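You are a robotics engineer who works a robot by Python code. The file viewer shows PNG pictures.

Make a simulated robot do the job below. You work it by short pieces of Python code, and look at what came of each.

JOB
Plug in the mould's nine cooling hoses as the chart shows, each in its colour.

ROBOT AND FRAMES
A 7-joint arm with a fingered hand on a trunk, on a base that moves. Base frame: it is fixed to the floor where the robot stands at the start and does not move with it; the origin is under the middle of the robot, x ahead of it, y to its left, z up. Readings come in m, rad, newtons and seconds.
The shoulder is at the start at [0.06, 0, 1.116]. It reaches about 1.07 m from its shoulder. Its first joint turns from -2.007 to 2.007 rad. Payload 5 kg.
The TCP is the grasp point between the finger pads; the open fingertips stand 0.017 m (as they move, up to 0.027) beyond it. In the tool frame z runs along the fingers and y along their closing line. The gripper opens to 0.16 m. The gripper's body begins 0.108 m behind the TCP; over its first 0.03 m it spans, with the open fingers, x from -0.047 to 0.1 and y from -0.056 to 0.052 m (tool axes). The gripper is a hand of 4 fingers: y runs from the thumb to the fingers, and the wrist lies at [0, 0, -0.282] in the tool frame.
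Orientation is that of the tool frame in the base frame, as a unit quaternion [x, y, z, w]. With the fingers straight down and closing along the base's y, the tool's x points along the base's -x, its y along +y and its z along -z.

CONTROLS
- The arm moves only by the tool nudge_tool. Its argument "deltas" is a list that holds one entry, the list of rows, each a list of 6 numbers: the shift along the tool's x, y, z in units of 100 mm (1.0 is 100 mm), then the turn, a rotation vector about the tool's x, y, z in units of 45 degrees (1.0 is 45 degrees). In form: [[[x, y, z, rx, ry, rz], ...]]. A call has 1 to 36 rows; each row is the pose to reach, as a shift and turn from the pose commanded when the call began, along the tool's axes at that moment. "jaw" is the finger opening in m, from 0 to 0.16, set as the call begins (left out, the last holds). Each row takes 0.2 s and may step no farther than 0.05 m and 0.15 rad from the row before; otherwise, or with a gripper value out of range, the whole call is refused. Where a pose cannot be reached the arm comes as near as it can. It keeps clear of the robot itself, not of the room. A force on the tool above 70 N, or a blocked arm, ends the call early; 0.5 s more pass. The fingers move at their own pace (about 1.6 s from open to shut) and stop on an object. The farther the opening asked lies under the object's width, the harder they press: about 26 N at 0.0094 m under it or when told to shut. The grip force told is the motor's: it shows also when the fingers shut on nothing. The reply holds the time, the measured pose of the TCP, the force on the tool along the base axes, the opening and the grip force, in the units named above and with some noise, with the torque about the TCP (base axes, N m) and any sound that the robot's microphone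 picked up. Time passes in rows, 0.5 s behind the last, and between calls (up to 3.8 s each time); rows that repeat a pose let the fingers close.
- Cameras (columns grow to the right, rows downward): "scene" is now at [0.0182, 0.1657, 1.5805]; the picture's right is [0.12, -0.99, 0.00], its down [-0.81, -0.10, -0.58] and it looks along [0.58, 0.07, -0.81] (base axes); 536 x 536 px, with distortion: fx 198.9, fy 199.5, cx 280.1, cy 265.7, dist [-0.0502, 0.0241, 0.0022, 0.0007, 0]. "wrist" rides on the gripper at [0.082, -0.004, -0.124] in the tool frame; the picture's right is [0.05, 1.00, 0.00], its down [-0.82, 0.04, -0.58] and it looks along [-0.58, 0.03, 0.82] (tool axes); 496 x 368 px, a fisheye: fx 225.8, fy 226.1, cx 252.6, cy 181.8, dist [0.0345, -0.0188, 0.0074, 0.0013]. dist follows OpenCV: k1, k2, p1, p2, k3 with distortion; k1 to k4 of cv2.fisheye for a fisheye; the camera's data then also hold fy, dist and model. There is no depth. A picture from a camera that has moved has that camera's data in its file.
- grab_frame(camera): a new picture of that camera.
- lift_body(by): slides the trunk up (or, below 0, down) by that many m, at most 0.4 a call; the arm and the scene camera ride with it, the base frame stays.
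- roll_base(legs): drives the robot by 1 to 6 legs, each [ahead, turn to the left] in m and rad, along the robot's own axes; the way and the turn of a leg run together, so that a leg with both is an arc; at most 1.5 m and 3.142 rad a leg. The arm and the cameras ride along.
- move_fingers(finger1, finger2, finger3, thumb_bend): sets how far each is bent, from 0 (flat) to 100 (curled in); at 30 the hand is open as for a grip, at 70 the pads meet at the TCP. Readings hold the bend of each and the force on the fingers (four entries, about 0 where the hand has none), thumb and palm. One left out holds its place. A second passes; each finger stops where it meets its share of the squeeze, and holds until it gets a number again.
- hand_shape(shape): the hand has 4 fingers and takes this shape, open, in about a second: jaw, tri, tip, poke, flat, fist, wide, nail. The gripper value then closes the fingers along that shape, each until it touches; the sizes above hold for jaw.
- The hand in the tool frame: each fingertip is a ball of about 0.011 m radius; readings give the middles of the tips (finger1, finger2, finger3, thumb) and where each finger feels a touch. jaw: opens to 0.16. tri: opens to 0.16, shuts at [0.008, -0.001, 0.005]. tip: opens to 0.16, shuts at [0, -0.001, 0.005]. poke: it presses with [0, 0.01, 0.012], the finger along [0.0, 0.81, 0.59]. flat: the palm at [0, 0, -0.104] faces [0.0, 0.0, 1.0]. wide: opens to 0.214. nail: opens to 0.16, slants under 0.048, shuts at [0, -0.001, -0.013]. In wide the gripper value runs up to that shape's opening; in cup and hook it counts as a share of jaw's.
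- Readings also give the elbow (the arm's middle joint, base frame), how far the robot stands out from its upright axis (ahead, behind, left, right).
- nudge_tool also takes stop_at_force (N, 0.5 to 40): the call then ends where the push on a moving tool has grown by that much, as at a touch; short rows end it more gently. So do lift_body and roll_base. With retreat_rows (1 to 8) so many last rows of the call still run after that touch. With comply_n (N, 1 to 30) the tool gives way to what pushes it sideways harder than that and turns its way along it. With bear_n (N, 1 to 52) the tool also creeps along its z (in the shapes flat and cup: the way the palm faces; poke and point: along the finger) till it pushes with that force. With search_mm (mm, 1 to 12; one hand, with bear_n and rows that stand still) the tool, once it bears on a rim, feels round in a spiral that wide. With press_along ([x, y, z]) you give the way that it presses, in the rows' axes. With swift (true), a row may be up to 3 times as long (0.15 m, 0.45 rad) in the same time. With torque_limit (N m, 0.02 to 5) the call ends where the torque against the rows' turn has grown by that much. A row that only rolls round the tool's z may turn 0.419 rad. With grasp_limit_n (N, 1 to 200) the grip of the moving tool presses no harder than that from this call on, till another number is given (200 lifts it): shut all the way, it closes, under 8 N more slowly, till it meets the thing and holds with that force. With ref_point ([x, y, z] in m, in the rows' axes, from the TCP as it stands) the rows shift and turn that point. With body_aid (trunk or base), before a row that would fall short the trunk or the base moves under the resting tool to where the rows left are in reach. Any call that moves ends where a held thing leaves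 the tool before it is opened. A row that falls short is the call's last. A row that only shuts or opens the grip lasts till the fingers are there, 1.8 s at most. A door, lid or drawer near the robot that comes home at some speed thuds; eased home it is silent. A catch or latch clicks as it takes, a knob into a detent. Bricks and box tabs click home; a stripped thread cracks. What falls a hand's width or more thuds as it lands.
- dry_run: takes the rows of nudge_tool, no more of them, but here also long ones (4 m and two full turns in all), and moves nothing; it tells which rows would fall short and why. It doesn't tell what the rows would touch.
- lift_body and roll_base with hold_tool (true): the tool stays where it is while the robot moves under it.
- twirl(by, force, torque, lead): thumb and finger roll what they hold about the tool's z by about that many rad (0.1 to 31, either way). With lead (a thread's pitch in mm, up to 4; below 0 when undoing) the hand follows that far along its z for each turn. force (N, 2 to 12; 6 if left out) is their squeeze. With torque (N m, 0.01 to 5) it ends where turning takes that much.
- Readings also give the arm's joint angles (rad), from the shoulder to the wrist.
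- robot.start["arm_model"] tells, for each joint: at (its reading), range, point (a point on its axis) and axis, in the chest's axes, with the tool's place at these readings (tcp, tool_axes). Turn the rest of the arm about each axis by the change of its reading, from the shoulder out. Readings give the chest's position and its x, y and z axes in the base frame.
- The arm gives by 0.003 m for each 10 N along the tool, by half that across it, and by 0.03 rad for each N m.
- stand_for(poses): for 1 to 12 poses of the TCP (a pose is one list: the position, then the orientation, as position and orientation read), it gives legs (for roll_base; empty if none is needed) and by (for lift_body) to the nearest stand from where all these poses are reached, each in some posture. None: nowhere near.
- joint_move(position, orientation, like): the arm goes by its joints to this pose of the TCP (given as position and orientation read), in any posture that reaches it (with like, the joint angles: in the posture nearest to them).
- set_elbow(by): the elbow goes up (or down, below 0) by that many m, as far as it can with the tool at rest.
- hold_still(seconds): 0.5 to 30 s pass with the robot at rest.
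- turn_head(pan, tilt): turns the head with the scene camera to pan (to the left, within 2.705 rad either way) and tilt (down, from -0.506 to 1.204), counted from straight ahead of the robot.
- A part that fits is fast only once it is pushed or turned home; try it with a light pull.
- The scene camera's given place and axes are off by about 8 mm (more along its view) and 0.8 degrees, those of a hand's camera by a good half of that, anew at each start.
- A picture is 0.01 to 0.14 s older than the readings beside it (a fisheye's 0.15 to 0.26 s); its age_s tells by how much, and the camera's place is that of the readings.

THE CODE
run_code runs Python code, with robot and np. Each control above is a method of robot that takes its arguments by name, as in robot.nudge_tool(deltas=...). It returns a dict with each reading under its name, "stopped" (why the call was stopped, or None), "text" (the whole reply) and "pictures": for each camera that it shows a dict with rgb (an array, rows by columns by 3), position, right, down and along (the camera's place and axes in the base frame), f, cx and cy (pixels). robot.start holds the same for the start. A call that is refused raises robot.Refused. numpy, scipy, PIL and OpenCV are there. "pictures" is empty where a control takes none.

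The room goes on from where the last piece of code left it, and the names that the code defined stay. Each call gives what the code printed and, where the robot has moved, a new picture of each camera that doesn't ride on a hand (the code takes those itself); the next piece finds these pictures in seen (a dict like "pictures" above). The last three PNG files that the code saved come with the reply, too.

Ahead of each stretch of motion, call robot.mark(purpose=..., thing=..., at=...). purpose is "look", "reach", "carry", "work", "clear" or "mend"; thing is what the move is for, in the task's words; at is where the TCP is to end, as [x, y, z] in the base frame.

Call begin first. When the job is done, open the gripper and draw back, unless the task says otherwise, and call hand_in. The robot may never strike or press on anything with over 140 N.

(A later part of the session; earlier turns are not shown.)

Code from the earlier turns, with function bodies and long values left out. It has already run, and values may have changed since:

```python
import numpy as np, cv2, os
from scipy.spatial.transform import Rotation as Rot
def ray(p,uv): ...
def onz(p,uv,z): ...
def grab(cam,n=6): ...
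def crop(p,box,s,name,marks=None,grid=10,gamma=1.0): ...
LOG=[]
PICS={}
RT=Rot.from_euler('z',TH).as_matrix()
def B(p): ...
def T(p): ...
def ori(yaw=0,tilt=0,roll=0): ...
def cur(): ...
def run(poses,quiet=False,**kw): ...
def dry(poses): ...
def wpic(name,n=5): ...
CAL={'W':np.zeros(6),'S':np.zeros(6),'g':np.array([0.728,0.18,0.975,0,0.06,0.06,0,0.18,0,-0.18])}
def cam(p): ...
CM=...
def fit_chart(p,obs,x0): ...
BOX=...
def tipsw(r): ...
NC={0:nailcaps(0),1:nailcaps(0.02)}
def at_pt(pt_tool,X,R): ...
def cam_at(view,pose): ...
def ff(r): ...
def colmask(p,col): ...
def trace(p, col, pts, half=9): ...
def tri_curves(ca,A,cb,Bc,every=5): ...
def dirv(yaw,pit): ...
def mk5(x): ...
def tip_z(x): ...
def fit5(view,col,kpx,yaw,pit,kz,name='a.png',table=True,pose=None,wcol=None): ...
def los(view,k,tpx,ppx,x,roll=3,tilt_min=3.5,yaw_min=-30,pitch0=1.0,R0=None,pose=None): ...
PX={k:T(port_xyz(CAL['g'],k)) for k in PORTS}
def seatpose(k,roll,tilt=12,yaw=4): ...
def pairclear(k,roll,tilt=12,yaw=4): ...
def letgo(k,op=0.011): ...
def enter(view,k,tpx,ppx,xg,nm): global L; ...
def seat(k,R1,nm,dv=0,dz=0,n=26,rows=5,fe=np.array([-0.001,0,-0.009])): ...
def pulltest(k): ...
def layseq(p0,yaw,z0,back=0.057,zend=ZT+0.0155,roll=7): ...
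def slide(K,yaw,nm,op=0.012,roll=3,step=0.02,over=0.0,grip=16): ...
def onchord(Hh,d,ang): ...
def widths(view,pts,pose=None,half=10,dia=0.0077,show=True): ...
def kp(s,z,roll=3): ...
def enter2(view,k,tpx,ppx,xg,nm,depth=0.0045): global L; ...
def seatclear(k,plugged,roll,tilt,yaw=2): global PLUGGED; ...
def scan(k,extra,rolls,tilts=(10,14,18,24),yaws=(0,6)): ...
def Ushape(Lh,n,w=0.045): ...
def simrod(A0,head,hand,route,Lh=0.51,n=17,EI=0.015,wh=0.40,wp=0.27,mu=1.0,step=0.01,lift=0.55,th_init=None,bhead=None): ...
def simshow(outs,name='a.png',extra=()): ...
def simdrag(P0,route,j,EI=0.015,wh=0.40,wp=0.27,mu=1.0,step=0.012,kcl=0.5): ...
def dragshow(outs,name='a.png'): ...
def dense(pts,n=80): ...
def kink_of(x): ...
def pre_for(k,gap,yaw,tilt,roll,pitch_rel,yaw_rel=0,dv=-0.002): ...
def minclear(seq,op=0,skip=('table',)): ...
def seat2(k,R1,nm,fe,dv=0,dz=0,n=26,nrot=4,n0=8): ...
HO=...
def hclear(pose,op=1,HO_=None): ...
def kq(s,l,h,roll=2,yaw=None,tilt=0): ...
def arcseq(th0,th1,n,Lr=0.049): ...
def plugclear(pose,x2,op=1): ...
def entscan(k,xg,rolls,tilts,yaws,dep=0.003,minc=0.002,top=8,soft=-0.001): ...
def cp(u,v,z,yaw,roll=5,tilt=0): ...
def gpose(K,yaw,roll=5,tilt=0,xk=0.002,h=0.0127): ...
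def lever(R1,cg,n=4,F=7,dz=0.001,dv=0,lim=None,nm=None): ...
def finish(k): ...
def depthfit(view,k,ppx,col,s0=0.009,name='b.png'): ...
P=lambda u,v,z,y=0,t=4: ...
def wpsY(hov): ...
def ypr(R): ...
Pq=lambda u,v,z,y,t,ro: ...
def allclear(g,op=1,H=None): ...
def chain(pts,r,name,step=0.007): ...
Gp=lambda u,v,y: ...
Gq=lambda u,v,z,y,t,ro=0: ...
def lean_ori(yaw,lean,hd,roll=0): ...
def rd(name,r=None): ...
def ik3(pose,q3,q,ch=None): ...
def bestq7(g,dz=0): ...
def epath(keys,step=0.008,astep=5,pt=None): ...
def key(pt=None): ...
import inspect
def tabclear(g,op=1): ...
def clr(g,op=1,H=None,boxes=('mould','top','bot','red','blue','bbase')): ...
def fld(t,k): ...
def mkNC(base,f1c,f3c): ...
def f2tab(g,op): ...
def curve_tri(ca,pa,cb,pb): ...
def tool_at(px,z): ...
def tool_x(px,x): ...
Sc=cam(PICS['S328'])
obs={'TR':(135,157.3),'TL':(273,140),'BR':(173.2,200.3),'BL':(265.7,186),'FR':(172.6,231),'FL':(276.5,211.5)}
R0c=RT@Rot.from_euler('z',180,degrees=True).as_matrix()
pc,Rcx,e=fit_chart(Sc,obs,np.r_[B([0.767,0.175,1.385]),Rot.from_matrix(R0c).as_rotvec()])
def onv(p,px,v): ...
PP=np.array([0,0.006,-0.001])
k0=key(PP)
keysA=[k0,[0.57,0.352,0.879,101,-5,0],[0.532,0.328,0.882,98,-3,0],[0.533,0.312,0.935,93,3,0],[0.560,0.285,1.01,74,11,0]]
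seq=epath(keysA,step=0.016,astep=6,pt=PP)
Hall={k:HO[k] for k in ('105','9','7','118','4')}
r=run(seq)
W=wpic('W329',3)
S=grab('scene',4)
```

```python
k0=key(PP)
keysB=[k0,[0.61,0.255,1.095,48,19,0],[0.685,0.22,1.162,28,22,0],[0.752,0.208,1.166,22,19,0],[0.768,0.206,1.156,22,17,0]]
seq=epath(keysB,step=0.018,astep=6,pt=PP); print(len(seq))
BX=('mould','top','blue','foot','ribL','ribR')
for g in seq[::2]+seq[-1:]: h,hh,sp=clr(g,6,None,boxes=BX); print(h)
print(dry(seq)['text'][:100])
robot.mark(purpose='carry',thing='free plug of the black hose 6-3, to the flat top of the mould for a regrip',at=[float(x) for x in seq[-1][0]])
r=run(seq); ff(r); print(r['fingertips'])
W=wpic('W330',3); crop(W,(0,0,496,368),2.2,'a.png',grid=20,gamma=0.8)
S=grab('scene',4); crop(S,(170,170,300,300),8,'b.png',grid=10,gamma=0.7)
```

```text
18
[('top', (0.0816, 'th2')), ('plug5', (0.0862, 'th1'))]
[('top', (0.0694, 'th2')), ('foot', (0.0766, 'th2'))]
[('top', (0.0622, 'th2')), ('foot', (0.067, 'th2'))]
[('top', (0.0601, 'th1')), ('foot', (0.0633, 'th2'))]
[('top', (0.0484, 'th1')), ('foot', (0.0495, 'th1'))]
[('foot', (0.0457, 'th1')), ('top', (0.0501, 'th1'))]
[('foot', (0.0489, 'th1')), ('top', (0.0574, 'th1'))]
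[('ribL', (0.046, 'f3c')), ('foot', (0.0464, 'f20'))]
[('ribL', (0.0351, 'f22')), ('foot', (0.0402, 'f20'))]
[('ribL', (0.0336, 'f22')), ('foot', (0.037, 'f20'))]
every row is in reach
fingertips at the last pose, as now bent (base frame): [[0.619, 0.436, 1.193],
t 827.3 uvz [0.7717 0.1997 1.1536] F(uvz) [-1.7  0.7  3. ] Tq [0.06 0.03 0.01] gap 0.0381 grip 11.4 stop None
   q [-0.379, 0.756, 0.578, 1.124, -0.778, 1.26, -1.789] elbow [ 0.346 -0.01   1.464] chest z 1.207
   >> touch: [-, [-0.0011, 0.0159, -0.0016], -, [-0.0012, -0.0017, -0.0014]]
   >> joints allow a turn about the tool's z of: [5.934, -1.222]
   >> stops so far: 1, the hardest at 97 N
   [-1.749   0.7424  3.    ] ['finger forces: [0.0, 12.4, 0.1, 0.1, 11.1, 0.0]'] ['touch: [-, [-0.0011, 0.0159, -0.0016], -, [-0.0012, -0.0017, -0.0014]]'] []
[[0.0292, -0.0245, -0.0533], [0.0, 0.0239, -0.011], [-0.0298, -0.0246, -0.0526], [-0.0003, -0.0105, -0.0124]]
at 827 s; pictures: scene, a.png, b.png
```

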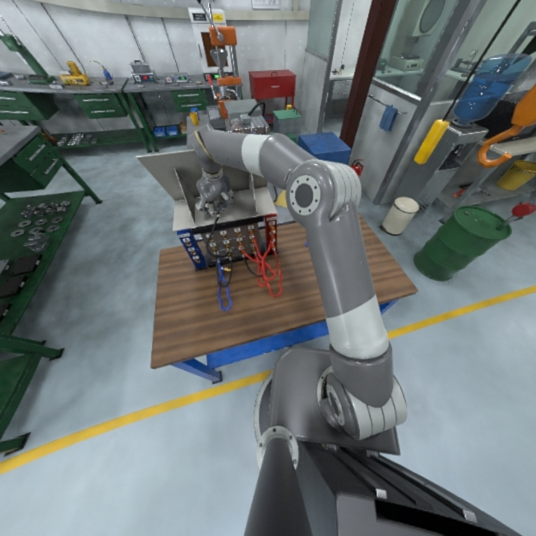

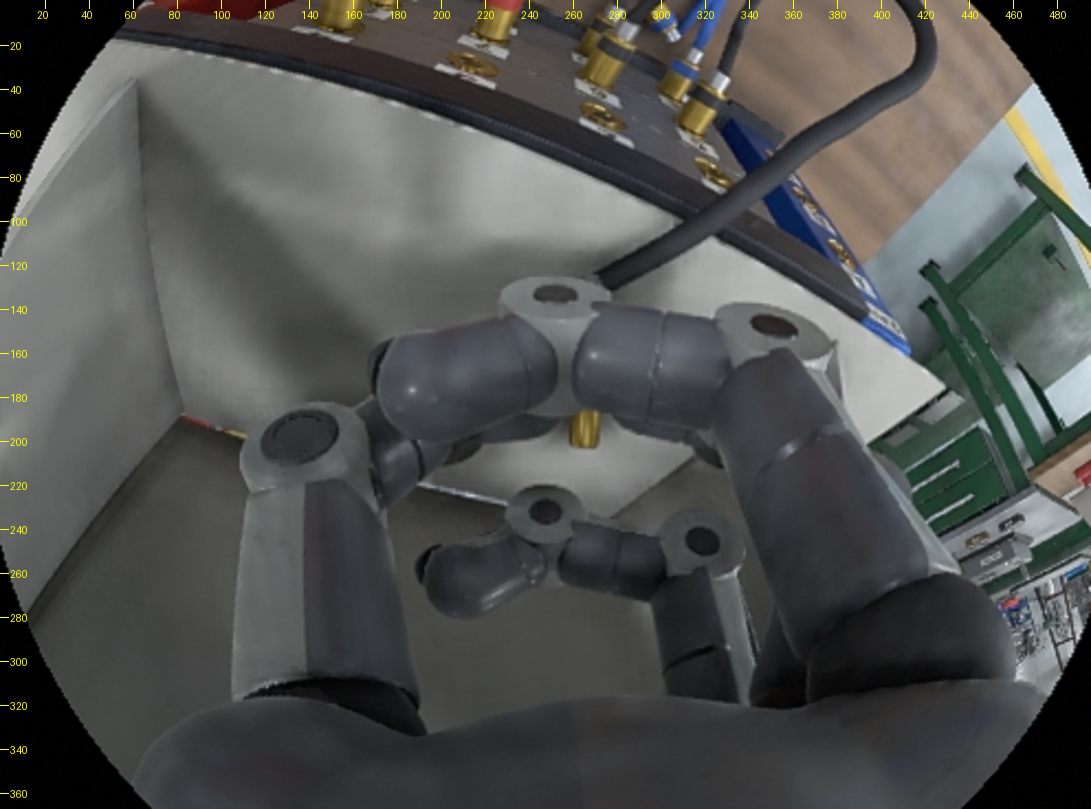

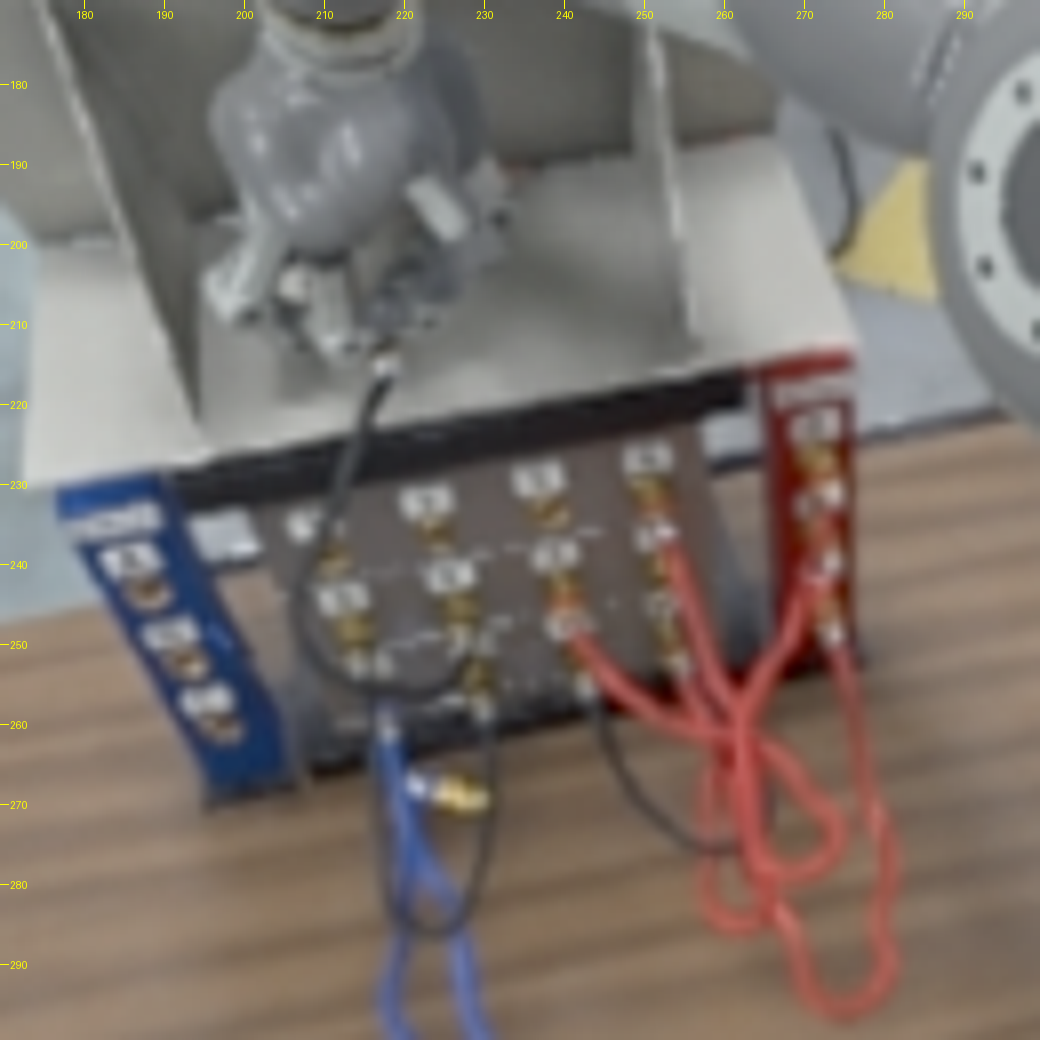

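```python
cw=cam_at('W330',cur()); Sc=cam(PICS['S328'])
def tri2(ca,pa,cb,pb):
    oa,ob=ca['position'],cb['position']; da,db=ray(ca,np.array(pa,float)),ray(cb,np.array(pb,float))
    t=np.linalg.lstsq(np.c_[da,-db],ob-oa,rcond=None)[0]; A,Bq=oa+da*t[0],ob+db*t[1]; return T((A+Bq)/2).round(4),round(np.linalg.norm(A-Bq),4)
print('FR corner',tri2(cw,(429.5,174),Sc,(172.6,231)))
print('ribR back foot',tri2(cw,(83,189),Sc,(248.5,188.5)))
print('ribL back foot',tri2(cw,(278,235),Sc,(193,198)))
print('ribR front foot',tri2(cw,(61.5,36),Sc,(256.5,213)))
for z in (1.112,1.118,1.125,1.13): print(z,[T(onz(cw,np.array(px,float),z))[:2].round(4).tolist() for px in [(100,22),(200,52),(300,98),(380,146)]])
crop(PICS['W330'],(215,75,345,215),7,'a.png',grid=5,gamma=0.8)
for t in LOG[-3:]: print(fld(t,'force'),fld(t,'wrist_torque'))
```

```text
FR corner (array([0.7271, 0.3865, 1.1228]), np.float64(0.0007))
ribR back foot (array([0.903 , 0.0498, 1.1319]), np.float64(0.0029))
ribL back foot (array([0.918 , 0.3028, 1.1218]), np.float64(0.0022))
ribR front foot (array([0.7315, 0.0513, 1.1273]), np.float64(0.0011))
1.112 [[0.7239, 0.0719], [0.7271, 0.1424], [0.7312, 0.2162], [0.7359, 0.3086]]
1.118 [[0.7216, 0.0754], [0.7246, 0.1428], [0.7285, 0.2134], [0.733, 0.3018]]
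1.125 [[0.7188, 0.0795], [0.7217, 0.1433], [0.7254, 0.2102], [0.7296, 0.2938]]
1.13 [[0.7168, 0.0824], [0.7196, 0.1437], [0.7231, 0.2079], [0.7272, 0.2882]]
[1.2, -0.2, 0.6] [-0.02, 0.01, 0.02]
[0.5, 0.1, -0.3] [0.02, 0.0, 0.01]
[-1.9, 0.0, 3.0] [0.04, 0.05, 0.01]
at 827 s; pictures: a.png
```

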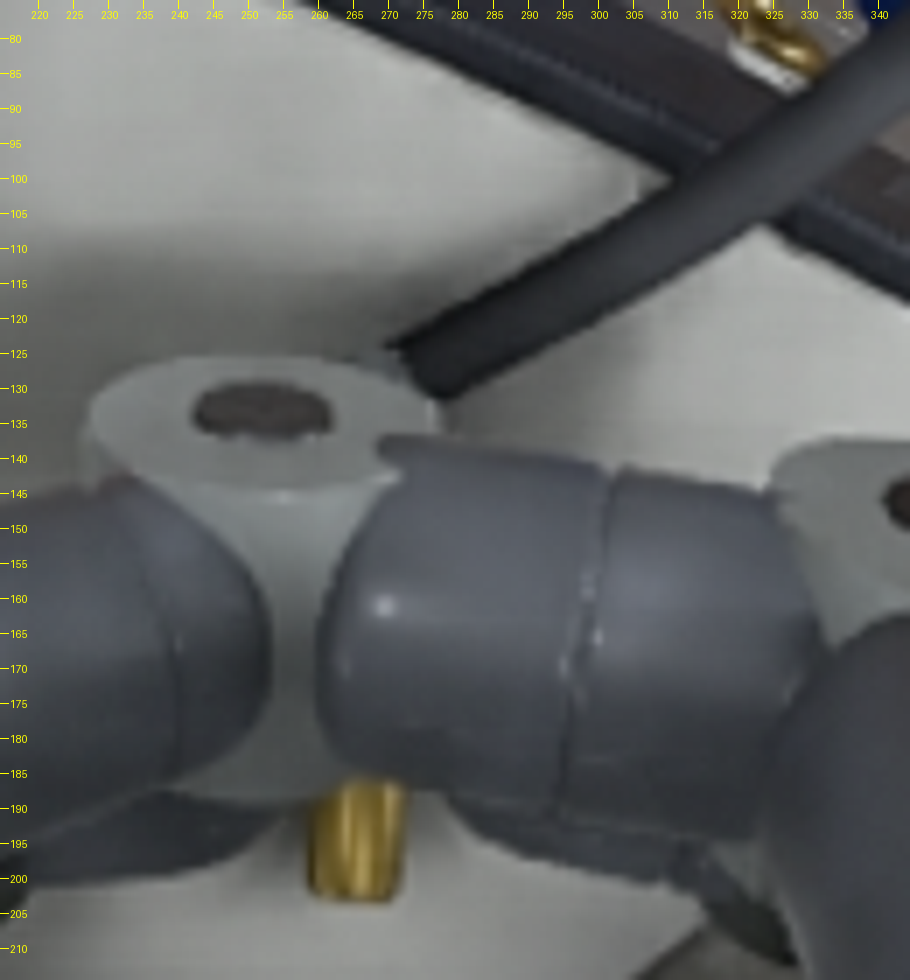

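```python
BOX['foot']=([0.725,-0.035,1.108],[0.93,0.39,1.124])
k0=key(PP)
seq=epath([k0,[0.761,0.203,1.149,14,22,0],[0.755,0.200,1.140,8,27,0],[0.754,0.200,1.1325,6,30,0]],step=0.004,astep=3,pt=PP); print(len(seq))
for g in seq[::3]+seq[-1:]: h,hh,sp=clr(g,6,None,boxes=BX); print(h)
print(dry(seq)['text'][:100])
robot.mark(purpose='work',thing='free plug of the black hose 6-3: level it in the pinch on the flat top',at=[float(x) for x in seq[-1][0]])
r=run(seq,stop_at_force=7); ff(r); print(r['fingertips'],T(cur()[0]+cur()[1]@PP),ypr(cur()[1]))
W=wpic('W331',3); crop(W,(200,75,345,235),6,'a.png',grid=5,gamma=0.8)
S=grab('scene',4); crop(S,(185,180,265,260),12,'b.png',grid=10,gamma=0.7)
```

```text
10
[('foot', (0.0303, 'f20')), ('ribL', (0.0337, 'f22'))]
[('foot', (0.024, 'f20')), ('ribL', (0.0343, 'f22'))]
[('foot', (0.0149, 'f20')), ('top', (0.0309, 'f20'))]
[('foot', (0.0066, 'f20')), ('top', (0.0226, 'f20'))]
[('foot', (0.0066, 'f20')), ('top', (0.0226, 'f20'))]
every row is in reach
fingertips at the last pose, as now bent (base frame): [[0.588, 0.426, 1.159],
t 829.8 uvz [0.7569 0.1938 1.1308] F(uvz) [-1.2  0.5  6. ] Tq [0.01 0.06 0.03] gap 0.0376 grip 13.1 stop None
   q [-0.422, 0.571, 0.457, 1.52, -0.808, 0.766, -1.124] elbow [0.293 0.    1.514] chest z 1.2078
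   >> touch: [-, [0.0019, 0.0162, -0.0028], -, [0.001, -0.0011, -0.0026]]
   >> joints allow a turn about the tool's z of: [5.585, -2.094]
   >> stops so far: 1, the hardest at 97 N
   [-1.1967  0.508   6.    ] ['finger forces: [0.1, 13.2, 0.0, 0.0, 12.4, 0.0]'] ['touch: [-, [0.0019, 0.0162, -0.0028], -, [0.001, -0.0011, -0.0026]]'] []
[[0.0292, -0.0245, -0.0533], [0.0, 0.0239, -0.011], [-0.0298, -0.0246, -0.0526], [-0.0003, -0.0105, -0.0124]] [0.7557 0.1997 1.1317] [ 6.4 29.9 -0.1]
at 830 s; pictures: scene, a.png, b.png
```

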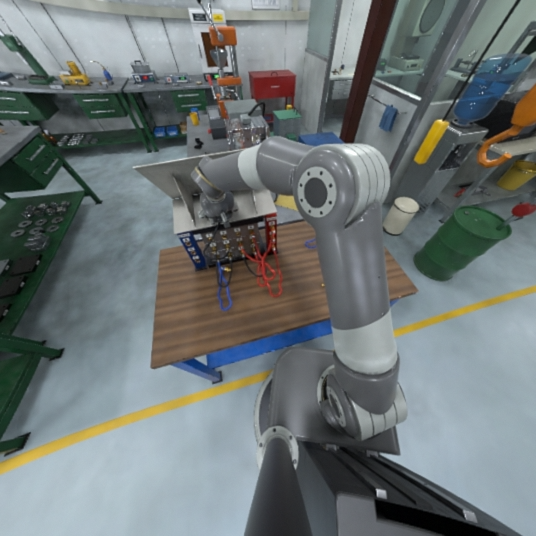

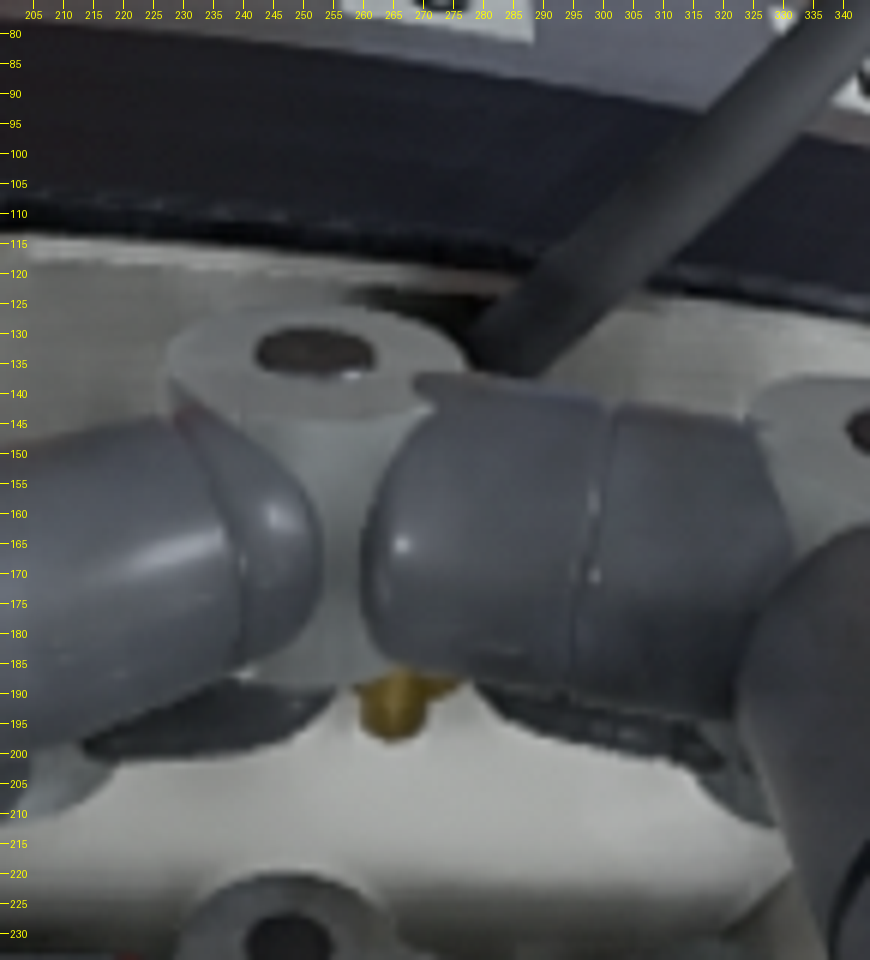

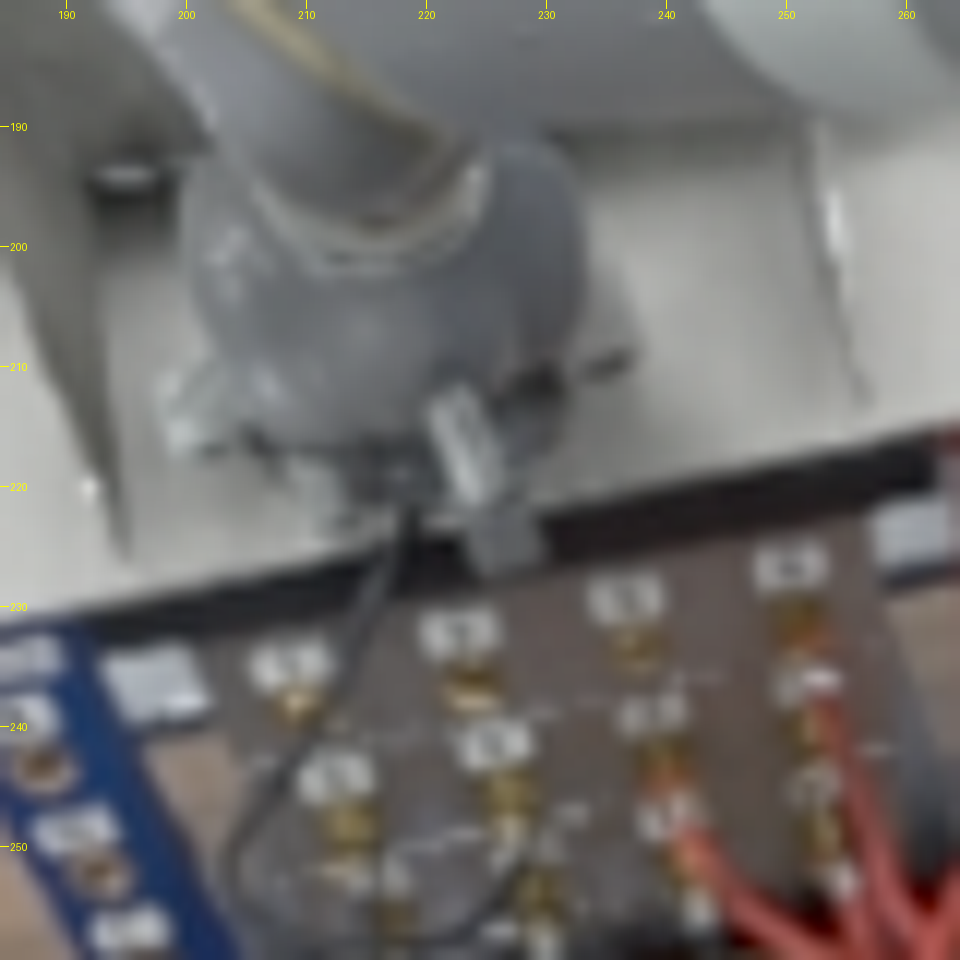

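```python
k0=key(PP); P3=PX['3']; print(P3)
PPn=np.array([0,0.0075,-0.002])
seqa=epath([k0,[0.754,0.200,1.1325,6,35,0]],step=0.004,astep=2.5,pt=PP)
keysC=[[0.754,0.200,1.1325,6,35,0],[0.748,0.199,1.146,6,35,0],[0.69,0.187,1.148,5,33,0],[0.650,0.163,1.11,3,30,0],[0.662,0.147,1.06,1,28,0],[P3[0]-0.043,P3[1]-0.001,P3[2]-0.001,0,28,0]]
seq=seqa+epath(keysC,step=0.014,astep=5,pt=PP); print(len(seq))
Hall={k:HO[k] for k in ('105','9','7','118','4')}
for g in seq[3::2]+seq[-1:]: h,hh,sp=clr(g,6,Hall,boxes=BX); print(h,min(hh.items(),key=lambda kv:kv[1][0]))
print(dry(seq)['text'][:100])
robot.mark(purpose='carry',thing='free plug of the black hose to port 3',at=[float(x) for x in seq[-1][0]])
r=run(seq); ff(r); print(r['fingertips'])
W=wpic('W332',4); crop(W,(0,0,496,368),2.2,'a.png',grid=20,gamma=0.65); crop(W,(235,170,295,230),14,'b.png',grid=2,gamma=0.6)
S=grab('scene',4); crop(S,(185,205,285,305),10,'c.png',grid=10,gamma=0.7)
```

```text
[0.733  0.144  1.0346]
22
[('foot', (0.0061, 'f20')), ('top', (0.0211, 'f1c'))] ('4', (0.1214, 'th1'))
[('foot', (0.0183, 'f20')), ('top', (0.0343, 'f20'))] ('4', (0.1275, 'th1'))
[('foot', (0.0234, 'f20')), ('top', (0.0385, 'f20'))] ('4', (0.1217, 'th1'))
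[('foot', (0.0384, 'th0')), ('top', (0.0503, 'th0'))] ('4', (0.1182, 'th1'))
[('foot', (0.0478, 'th1')), ('top', (0.0548, 'th0'))] ('4', (0.103, 'th1'))
[('foot', (0.0538, 'f3c')), ('top', (0.0627, 'f3c'))] ('4', (0.0857, 'th1'))
[('foot', (0.0467, 'f3c')), ('top', (0.0508, 'f3c'))] ('4', (0.0616, 'th1'))
[('top', (0.0392, 'f3c')), ('foot', (0.0392, 'f3c'))] ('4', (0.0343, 'th1'))
[('plug4', (0.0216, 'th1')), ('top', (0.0226, 'f3c'))] ('4', (0.012, 'th1'))
[('plug4', (0.005, 'th1')), ('top', (0.0131, 'f3c'))] ('4', (-0.001, 'th1'))
[('plug4', (0.005, 'th1')), ('top', (0.0131, 'f3c'))] ('4', (-0.001, 'th1'))
every row is in reach
fingertips at the last pose, as now bent (base frame): [[0.547, 0.352, 1.062],
t 834.6 uvz [0.6926 0.1367 1.0294] F(uvz) [ 0.  -0.2 -1.6] Tq [ 0.    0.01 -0.02] gap 0.0381 grip 10.6 stop None
   q [-0.452, 0.527, 0.314, 1.845, -0.881, 0.483, -0.77] elbow [ 0.282 -0.002  1.523] chest z 1.2081
   >> touch: [-, [-0.0035, 0.0154, -0.0013], -, [-0.0035, -0.0012, -0.0018]]
   >> joints allow a turn about the tool's z of: [5.585, -2.443]
   >> stops so far: 1, the hardest at 97 N
   [ 0.0139 -0.2232 -1.6   ] ['finger forces: [0.0, 10.9, 0.0, 0.0, 10.3, 0.0]'] ['touch: [-, [-0.0035, 0.0154, -0.0013], -, [-0.0035, -0.0012, -0.0018]]'] []
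[[0.0292, -0.0245, -0.0533], [0.0, 0.0239, -0.011], [-0.0298, -0.0246, -0.0526], [-0.0003, -0.0105, -0.0124]]
at 835 s; pictures: scene, a.png, b.png, c.png
```

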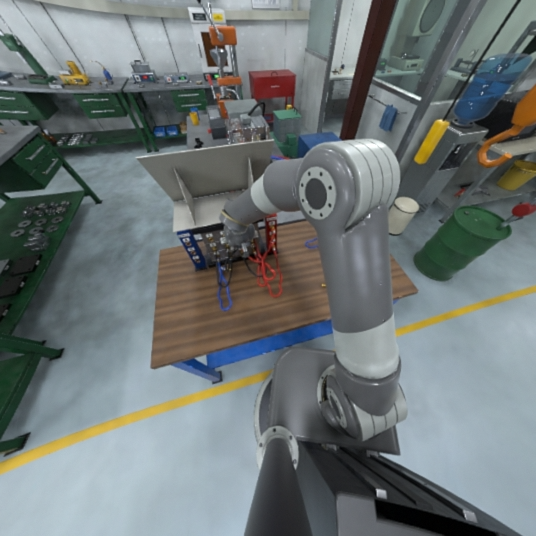

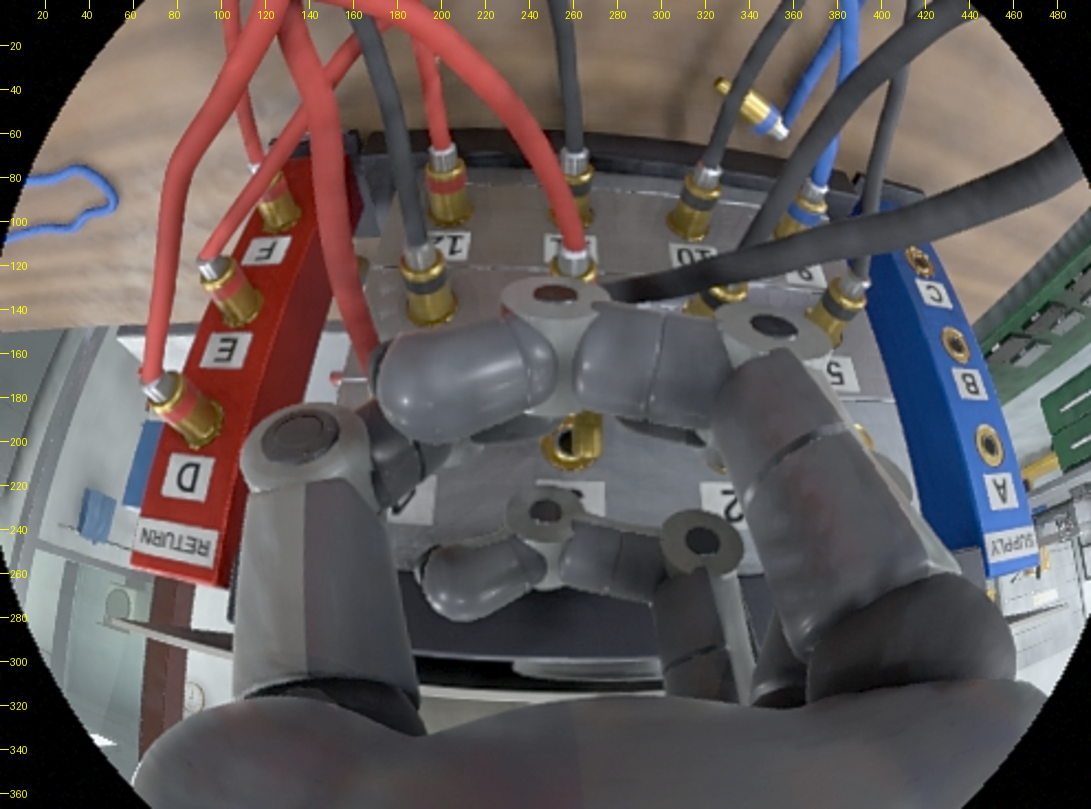

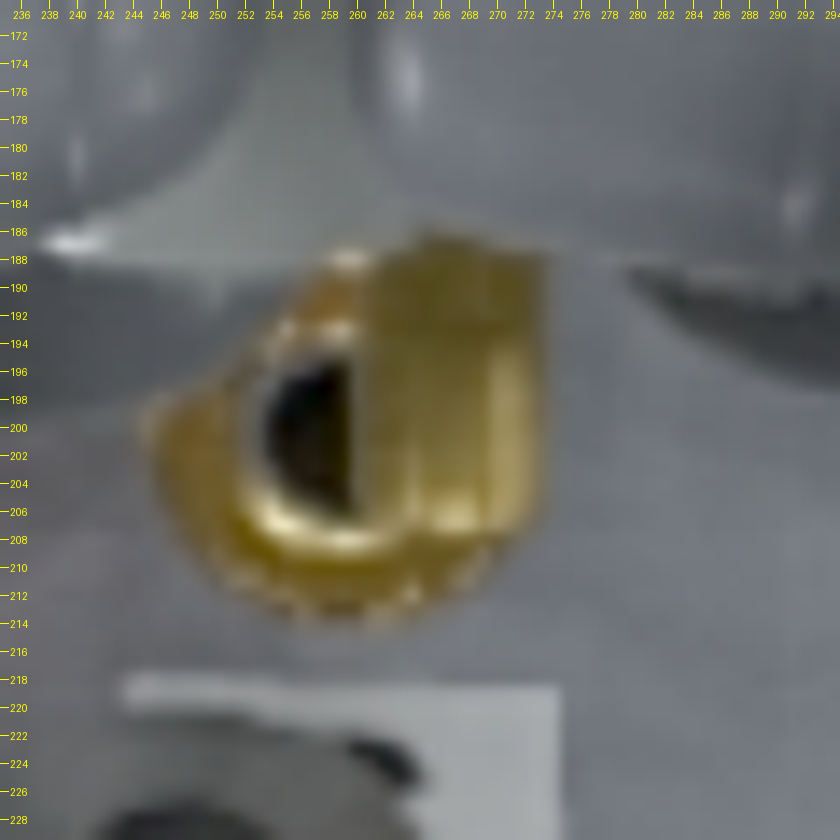

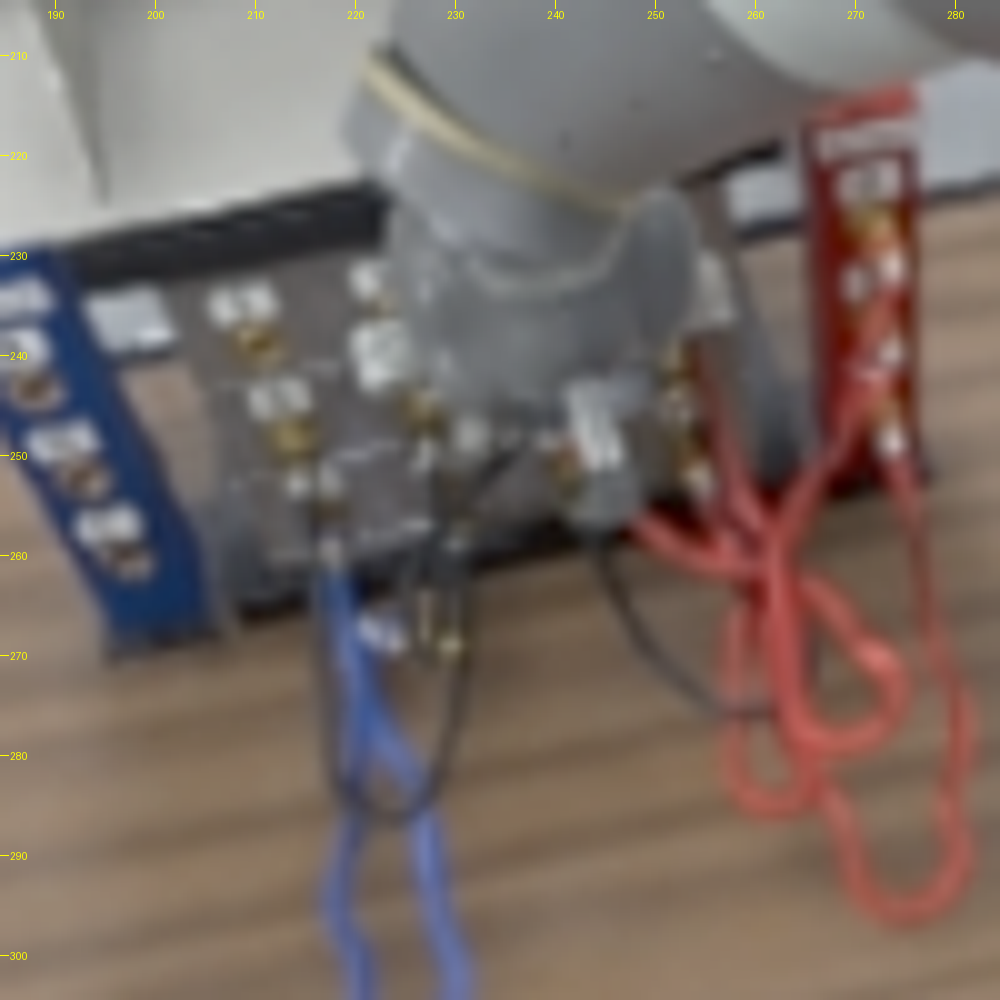

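```python
def mkcur(f3flat):
    P_,Rr,N=mkNC(0,True,not f3flat); P_=P_.copy()
    for i,n in enumerate(N):
        w=np.clip((P_[i,2]+0.11)/0.095,0,1)
        if n.startswith('f2'): P_[i,1]+=0.0136*w
        if n.startswith('th'): P_[i,1]+=0.005*w
    i=[k for k,n in enumerate(N) if n in('f1c','f3c')]
    return P_,Rr,N
f3=np.array([[-0.03,0.042,-0.11],[-0.03,0.0375,-0.047],[-0.03,-0.0033,-0.038],[-0.03,-0.0246,-0.0526]]); pts=np.vstack([np.linspace(a,b,7) for a,b in zip(f3[:-1],f3[1:])])
P4,R4,N4=NC[4]; i4=[k for k,n in enumerate(N4) if n=='f3']; P4=P4.copy(); R4=R4.copy(); P4[i4]=pts; R4[i4]=0.0112; NC[4]=(P4,R4,N4)
NC[7]=mkcur(False); NC[8]=mkcur(True)
PP=np.array([0,0.0075,-0.001])
k0=key(PP); print(np.round(k0,3))
keysD=[k0,[0.672,0.148,1.07,2,29,0],[0.675,0.158,1.135,6,31,1],[0.715,0.163,1.158,8,33,2],[0.751,0.165,1.152,8,35,3]]
seq1=epath(keysD,step=0.016,astep=5,pt=PP)
seq2=epath([keysD[-1],[0.752,0.165,1.140,8,42,4],[0.753,0.165,1.129,8,48,5]],step=0.004,astep=2.5,pt=PP)
for g in seq1[::2]+seq2[::3]+seq2[-1:]: h,hh,sp=clr(g,7,Hall,boxes=BX); print(h,min(hh.items(),key=lambda kv:kv[1][0]))
print('flat',clr(seq2[-1],8,None,boxes=BX))
print(dry(seq1+seq2)['text'][:100])
q0=rd('joint angles'); CH=(rd('chest position'),rd('chest axes').T)
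print(np.round(ik3(seq2[-1],0.4,q0)[0],2))
BXA=('mould','top','blue','foot','ribL')
for k,ins in (('A',0.010),('3',0.010),('3',0.003)):
    res=[]
    for yaw in range(-12,15,2):
        for t in range(0,32,2):
            for ro in (-15,-10,-5,0,5):
                g=at_pt(PP,PX[k]+np.array([-(0.022-ins),0,0]),ori(yaw,t,ro)); h=clr(g,8,None,boxes=BXA)[0]
                if h[0][1][0]>0.0005: res.append((round(np.hypot(yaw*1.5,t+6),1),yaw,t,ro,h))
    res.sort(key=lambda x:x[0]); print(k,ins); [print('  ',x) for x in res[:4]]
```

```text
[ 0.69   0.145  1.034 -0.    28.     0.   ]
[('plug4', (0.0158, 'th1')), ('top', (0.0171, 'f3c'))] ('4', (0.0115, 'th1'))
[('foot', (0.0297, 'f3c')), ('top', (0.0299, 'f3c'))] ('4', (0.035, 'th1'))
[('foot', (0.0353, 'f3c')), ('top', (0.0431, 'f3c'))] ('4', (0.0633, 'th1'))
[('foot', (0.0435, 'th1')), ('top', (0.0492, 'th1'))] ('4', (0.0922, 'th1'))
[('foot', (0.0372, 'th1')), ('top', (0.049, 'th1'))] ('4', (0.1107, 'th1'))
[('foot', (0.0324, 'th0')), ('ribR', (0.0453, 'th2'))] ('4', (0.1234, 'th1'))
[('foot', (0.0269, 'th0')), ('ribR', (0.0297, 'th2'))] ('4', (0.1262, 'th1'))
[('foot', (0.0247, 'th0')), ('ribR', (0.0282, 'th2'))] ('4', (0.1258, 'th1'))
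[('foot', (0.013, 'th1')), ('ribR', (0.0285, 'th2'))] ('4', (0.1135, 'f1c'))
[('foot', (0.0008, 'th1')), ('top', (0.0168, 'th1'))] ('4', (0.0981, 'f1c'))
[('foot', (-0.0006, 'th1')), ('top', (0.0154, 'th1'))] ('4', (0.0963, 'f1c'))
flat ([('foot', (-0.0006, 'th1')), ('top', (0.0154, 'th1'))], {}, 0.2698)
every row is in reach
fingertips at the last pose, as now bent (base frame): [[0.598, 0.387, 1.135],
[-0.34  0.44  0.4   1.88 -1.65  0.2   0.03]
A 0.01
   (np.float64(16.6), -6, 8, -10, [('top', (0.0012, 'th1')), ('blue', (0.0014, 'f20'))])
   (np.float64(16.6), -6, 8, -5, [('blue', (0.0015, 'f20')), ('top', (0.0018, 'th2'))])
   (np.float64(17.1), -4, 10, -10, [('top', (0.0008, 'th1')), ('blue', (0.0027, 'f20'))])
   (np.float64(17.1), -4, 10, -5, [('top', (0.0014, 'th2')), ('blue', (0.0027, 'f20'))])
3 0.01
3 0.003
   (np.float64(31.6), 12, 20, -15, [('top', (0.0016, 'th1')), ('mould', (0.0029, 'f30'))])
   (np.float64(31.6), 12, 20, -10, [('top', (0.0011, 'th2')), ('mould', (0.0031, 'f30'))])
   (np.float64(33.3), 12, 22, -15, [('top', (0.0027, 'th1')), ('mould', (0.0033, 'f30'))])
   (np.float64(33.3), 12, 22, -10, [('top', (0.0026, 'th1')), ('mould', (0.0035, 'f30'))])
at 835 s; pictures: scene
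```

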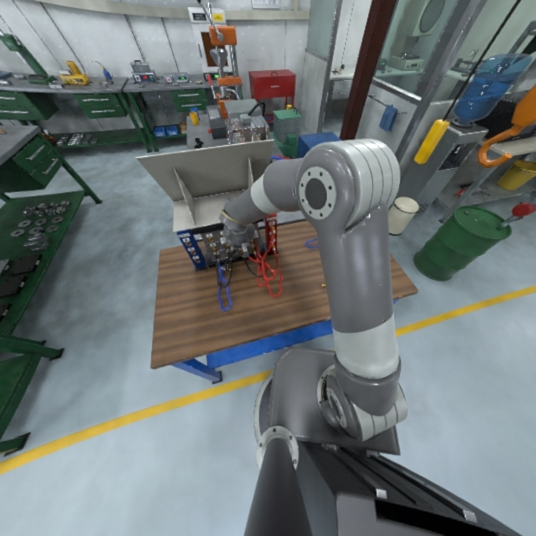

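```python
BOX['foot']=([0.725,-0.035,1.108],[0.93,0.39,1.121])
keysD=[k0,[0.672,0.148,1.07,4,29,0],[0.675,0.158,1.135,12,31,1],[0.715,0.166,1.158,18,33,2],[0.748,0.170,1.152,20,35,2]]
seq1=epath(keysD,step=0.016,astep=5,pt=PP)
seq2=epath([keysD[-1],[0.749,0.170,1.141,20,42,3],[0.750,0.170,1.130,20,48,3]],step=0.004,astep=2.5,pt=PP)
for g in seq1[::3]+seq2[-1:]: h,hh,sp=clr(g,7,Hall,boxes=BX); print(h,min(hh.items(),key=lambda kv:kv[1][0]))
print('flat',clr(seq2[-1],8,None,boxes=('ribL','ribR')))
print(dry(seq1+seq2)['text'][:100]); print(np.round(ik3(seq2[-1],0.4,q0)[0],2))
robot.mark(purpose='mend',thing='free plug of the black hose 6-3: rest it on the top plate to flatten finger 3',at=[float(x) for x in seq2[-1][0]])
r=run(seq1,quiet=True); ff(r)
if np.linalg.norm(r['force'])<5:
    r=run(seq2,stop_at_force=9); ff(r); print(r['fingertips'],T(cur()[0]+cur()[1]@PP),ypr(cur()[1]))
W=wpic('W333',3); crop(W,(200,75,345,235),6,'a.png',grid=5,gamma=0.8)
S=grab('scene',4); crop(S,(185,180,265,260),12,'b.png',grid=10,gamma=0.7)
```

```text
[('plug4', (0.0156, 'th1')), ('top', (0.0171, 'f3c'))] ('4', (0.0115, 'th1'))
[('foot', (0.0323, 'f3c')), ('top', (0.0353, 'f3c'))] ('4', (0.0479, 'th1'))
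[('foot', (0.0405, 'th1')), ('top', (0.0456, 'th1'))] ('4', (0.0909, 'th1'))
[('foot', (0.0337, 'th1')), ('top', (0.0458, 'th1'))] ('4', (0.1177, 'th1'))
[('ribR', (0.0293, 'th2')), ('foot', (0.0301, 'f20'))] ('4', (0.1292, 'f1c'))
[('foot', (0.0048, 'th1')), ('top', (0.0176, 'f1c'))] ('4', (0.0971, 'f1c'))
flat ([('ribL', (0.0231, 'f30')), ('ribR', (0.0268, 'th2'))], {}, 0.2712)
every row is in reach
fingertips at the last pose, as now bent (base frame): [[0.606, 0.385, 1.137],
[-0.28  0.45  0.4   1.87  0.    0.04 -1.75]
   [-1.0126  0.4298 -1.4   ] ['finger forces: [0.1, 10.7, 0.1, 0.0, 9.9, 0.0]'] ['touch: [-, [-0.0025, 0.016, -0.0019], -, [-0.0027, -0.0003, 0.0001]]'] []
   (ended 0.0103 m, 0.090 rad off the last row)
t 839.4 uvz [0.754  0.1623 1.1392] F(uvz) [-1.2  0.7  0. ] Tq [ 0.04 -0.07  0.  ] gap 0.038 grip 11.1 stop stopped in row 6: the force on the tool changed by as much as was asked; the commanded pose now lies on the row's line, as far along as the tool got
   q [-0.101, 0.494, 0.641, 1.784, -0.607, 0.271, -1.326] elbow [ 0.264 -0.063  1.534] chest z 1.2081
   >> touch: [-, [-0.0027, 0.0159, -0.0029], -, [-0.0024, -0.0007, -0.0018]]
   >> joints allow a turn about the tool's z of: [5.934, -2.094]
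   >> stops so far: 1, the hardest at 97 N
   >> stopped in row 6: the force on the tool changed by as much as was asked; the commanded pose now lies on the row's line, as far along as the tool got
   [-1.2106  0.7311  0.    ] ['finger forces: [0.0, 11.2, 0.0, 0.0, 10.4, 0.0]'] ['touch: [-, [-0.0027, 0.0159, -0.0029], -, [-0.0024, -0.0007, -0.0018]]'] []
[[0.0292, -0.0245, -0.0533], [0.0, 0.0239, -0.011], [-0.0298, -0.0246, -0.0526], [-0.0007, -0.0098, -0.012]] [0.7507 0.169  1.1403] [20.5 42.9  3.1]
at 839 s; pictures: scene, a.png, b.png
```

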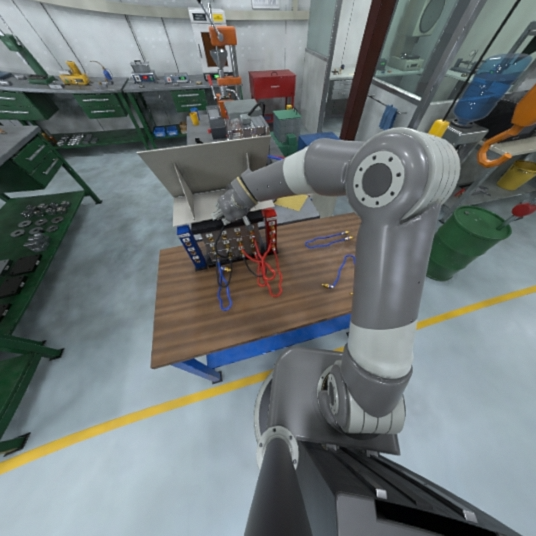

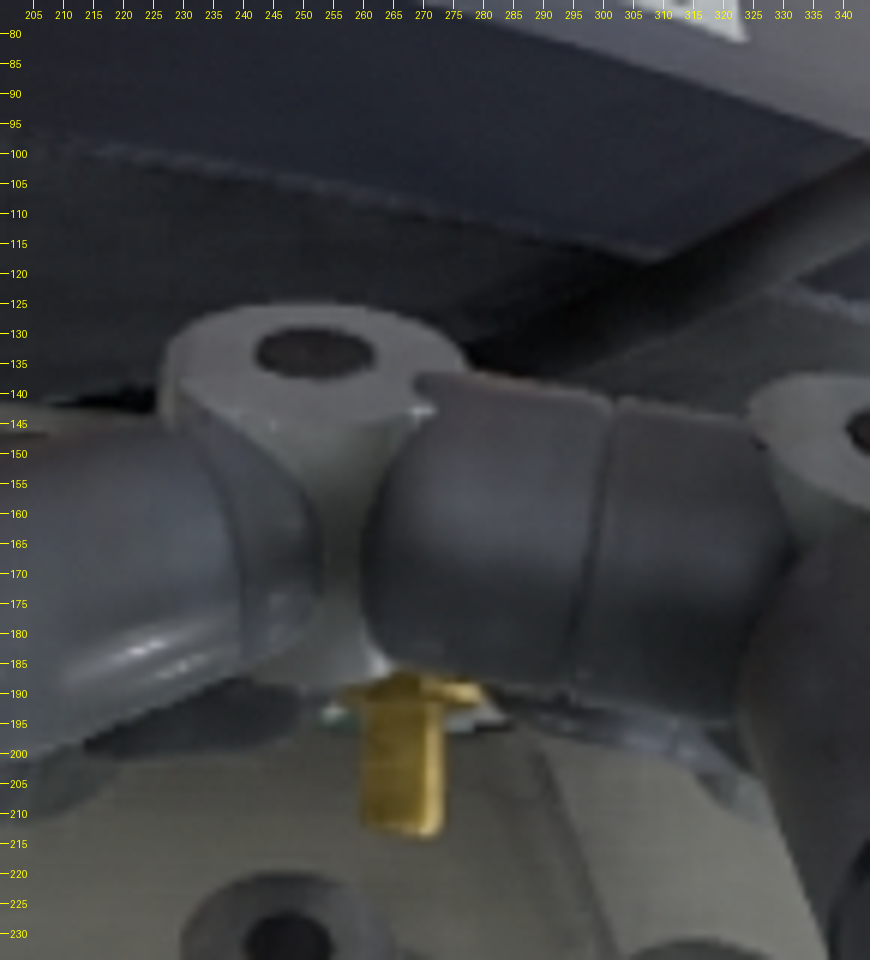

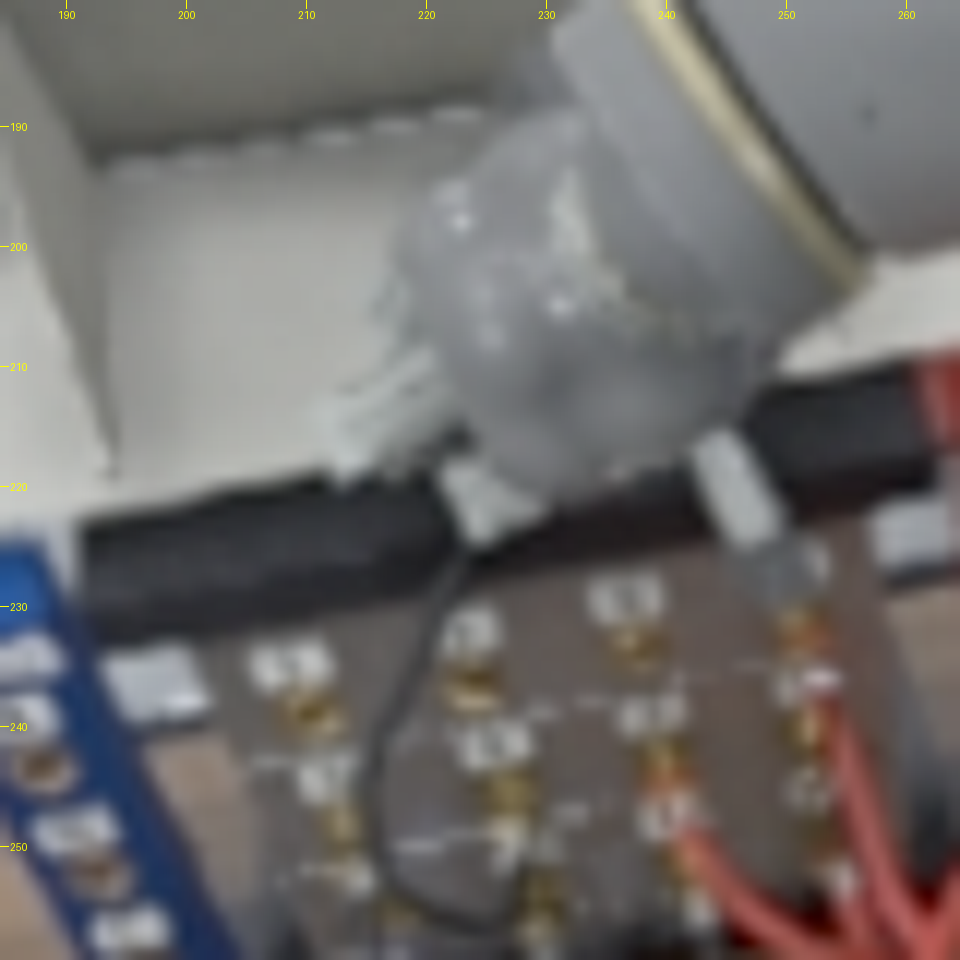

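```python
S=grab('scene',8); PICS['S334']=S; crop(S,(125,120,295,260),6.3,'a.png',grid=10,gamma=0.9)
crop(PICS['W333'],(0,0,496,368),2.2,'b.png',grid=20,gamma=0.6)
print(CAL['g']); print([k for k in PICS][:40])
```

```text
[ 0.7331  0.1742  0.9745 -0.0039  0.0603  0.0602 -0.0001  0.185  -0.0005 -0.1859]
['W0', 'W1', 'S0', 'W2', 'S1', 'W3', 'W4', 'W5', 'S2', 'W6', 'W7', 'S3', 'W8', 'W9', 'W10', 'W11', 'W12', 'W13', 'W14', 'W15', 'W16', 'W17', 'W18', 'W19', 'W20', 'W21', 'W22', 'W23', 'W24', 'W25', 'W26', 'W27', 'W28', 'W29', 'W30', 'W31', 'W32', 'W33', 'W34', 'W35']
at 839 s; pictures: a.png, b.png
```

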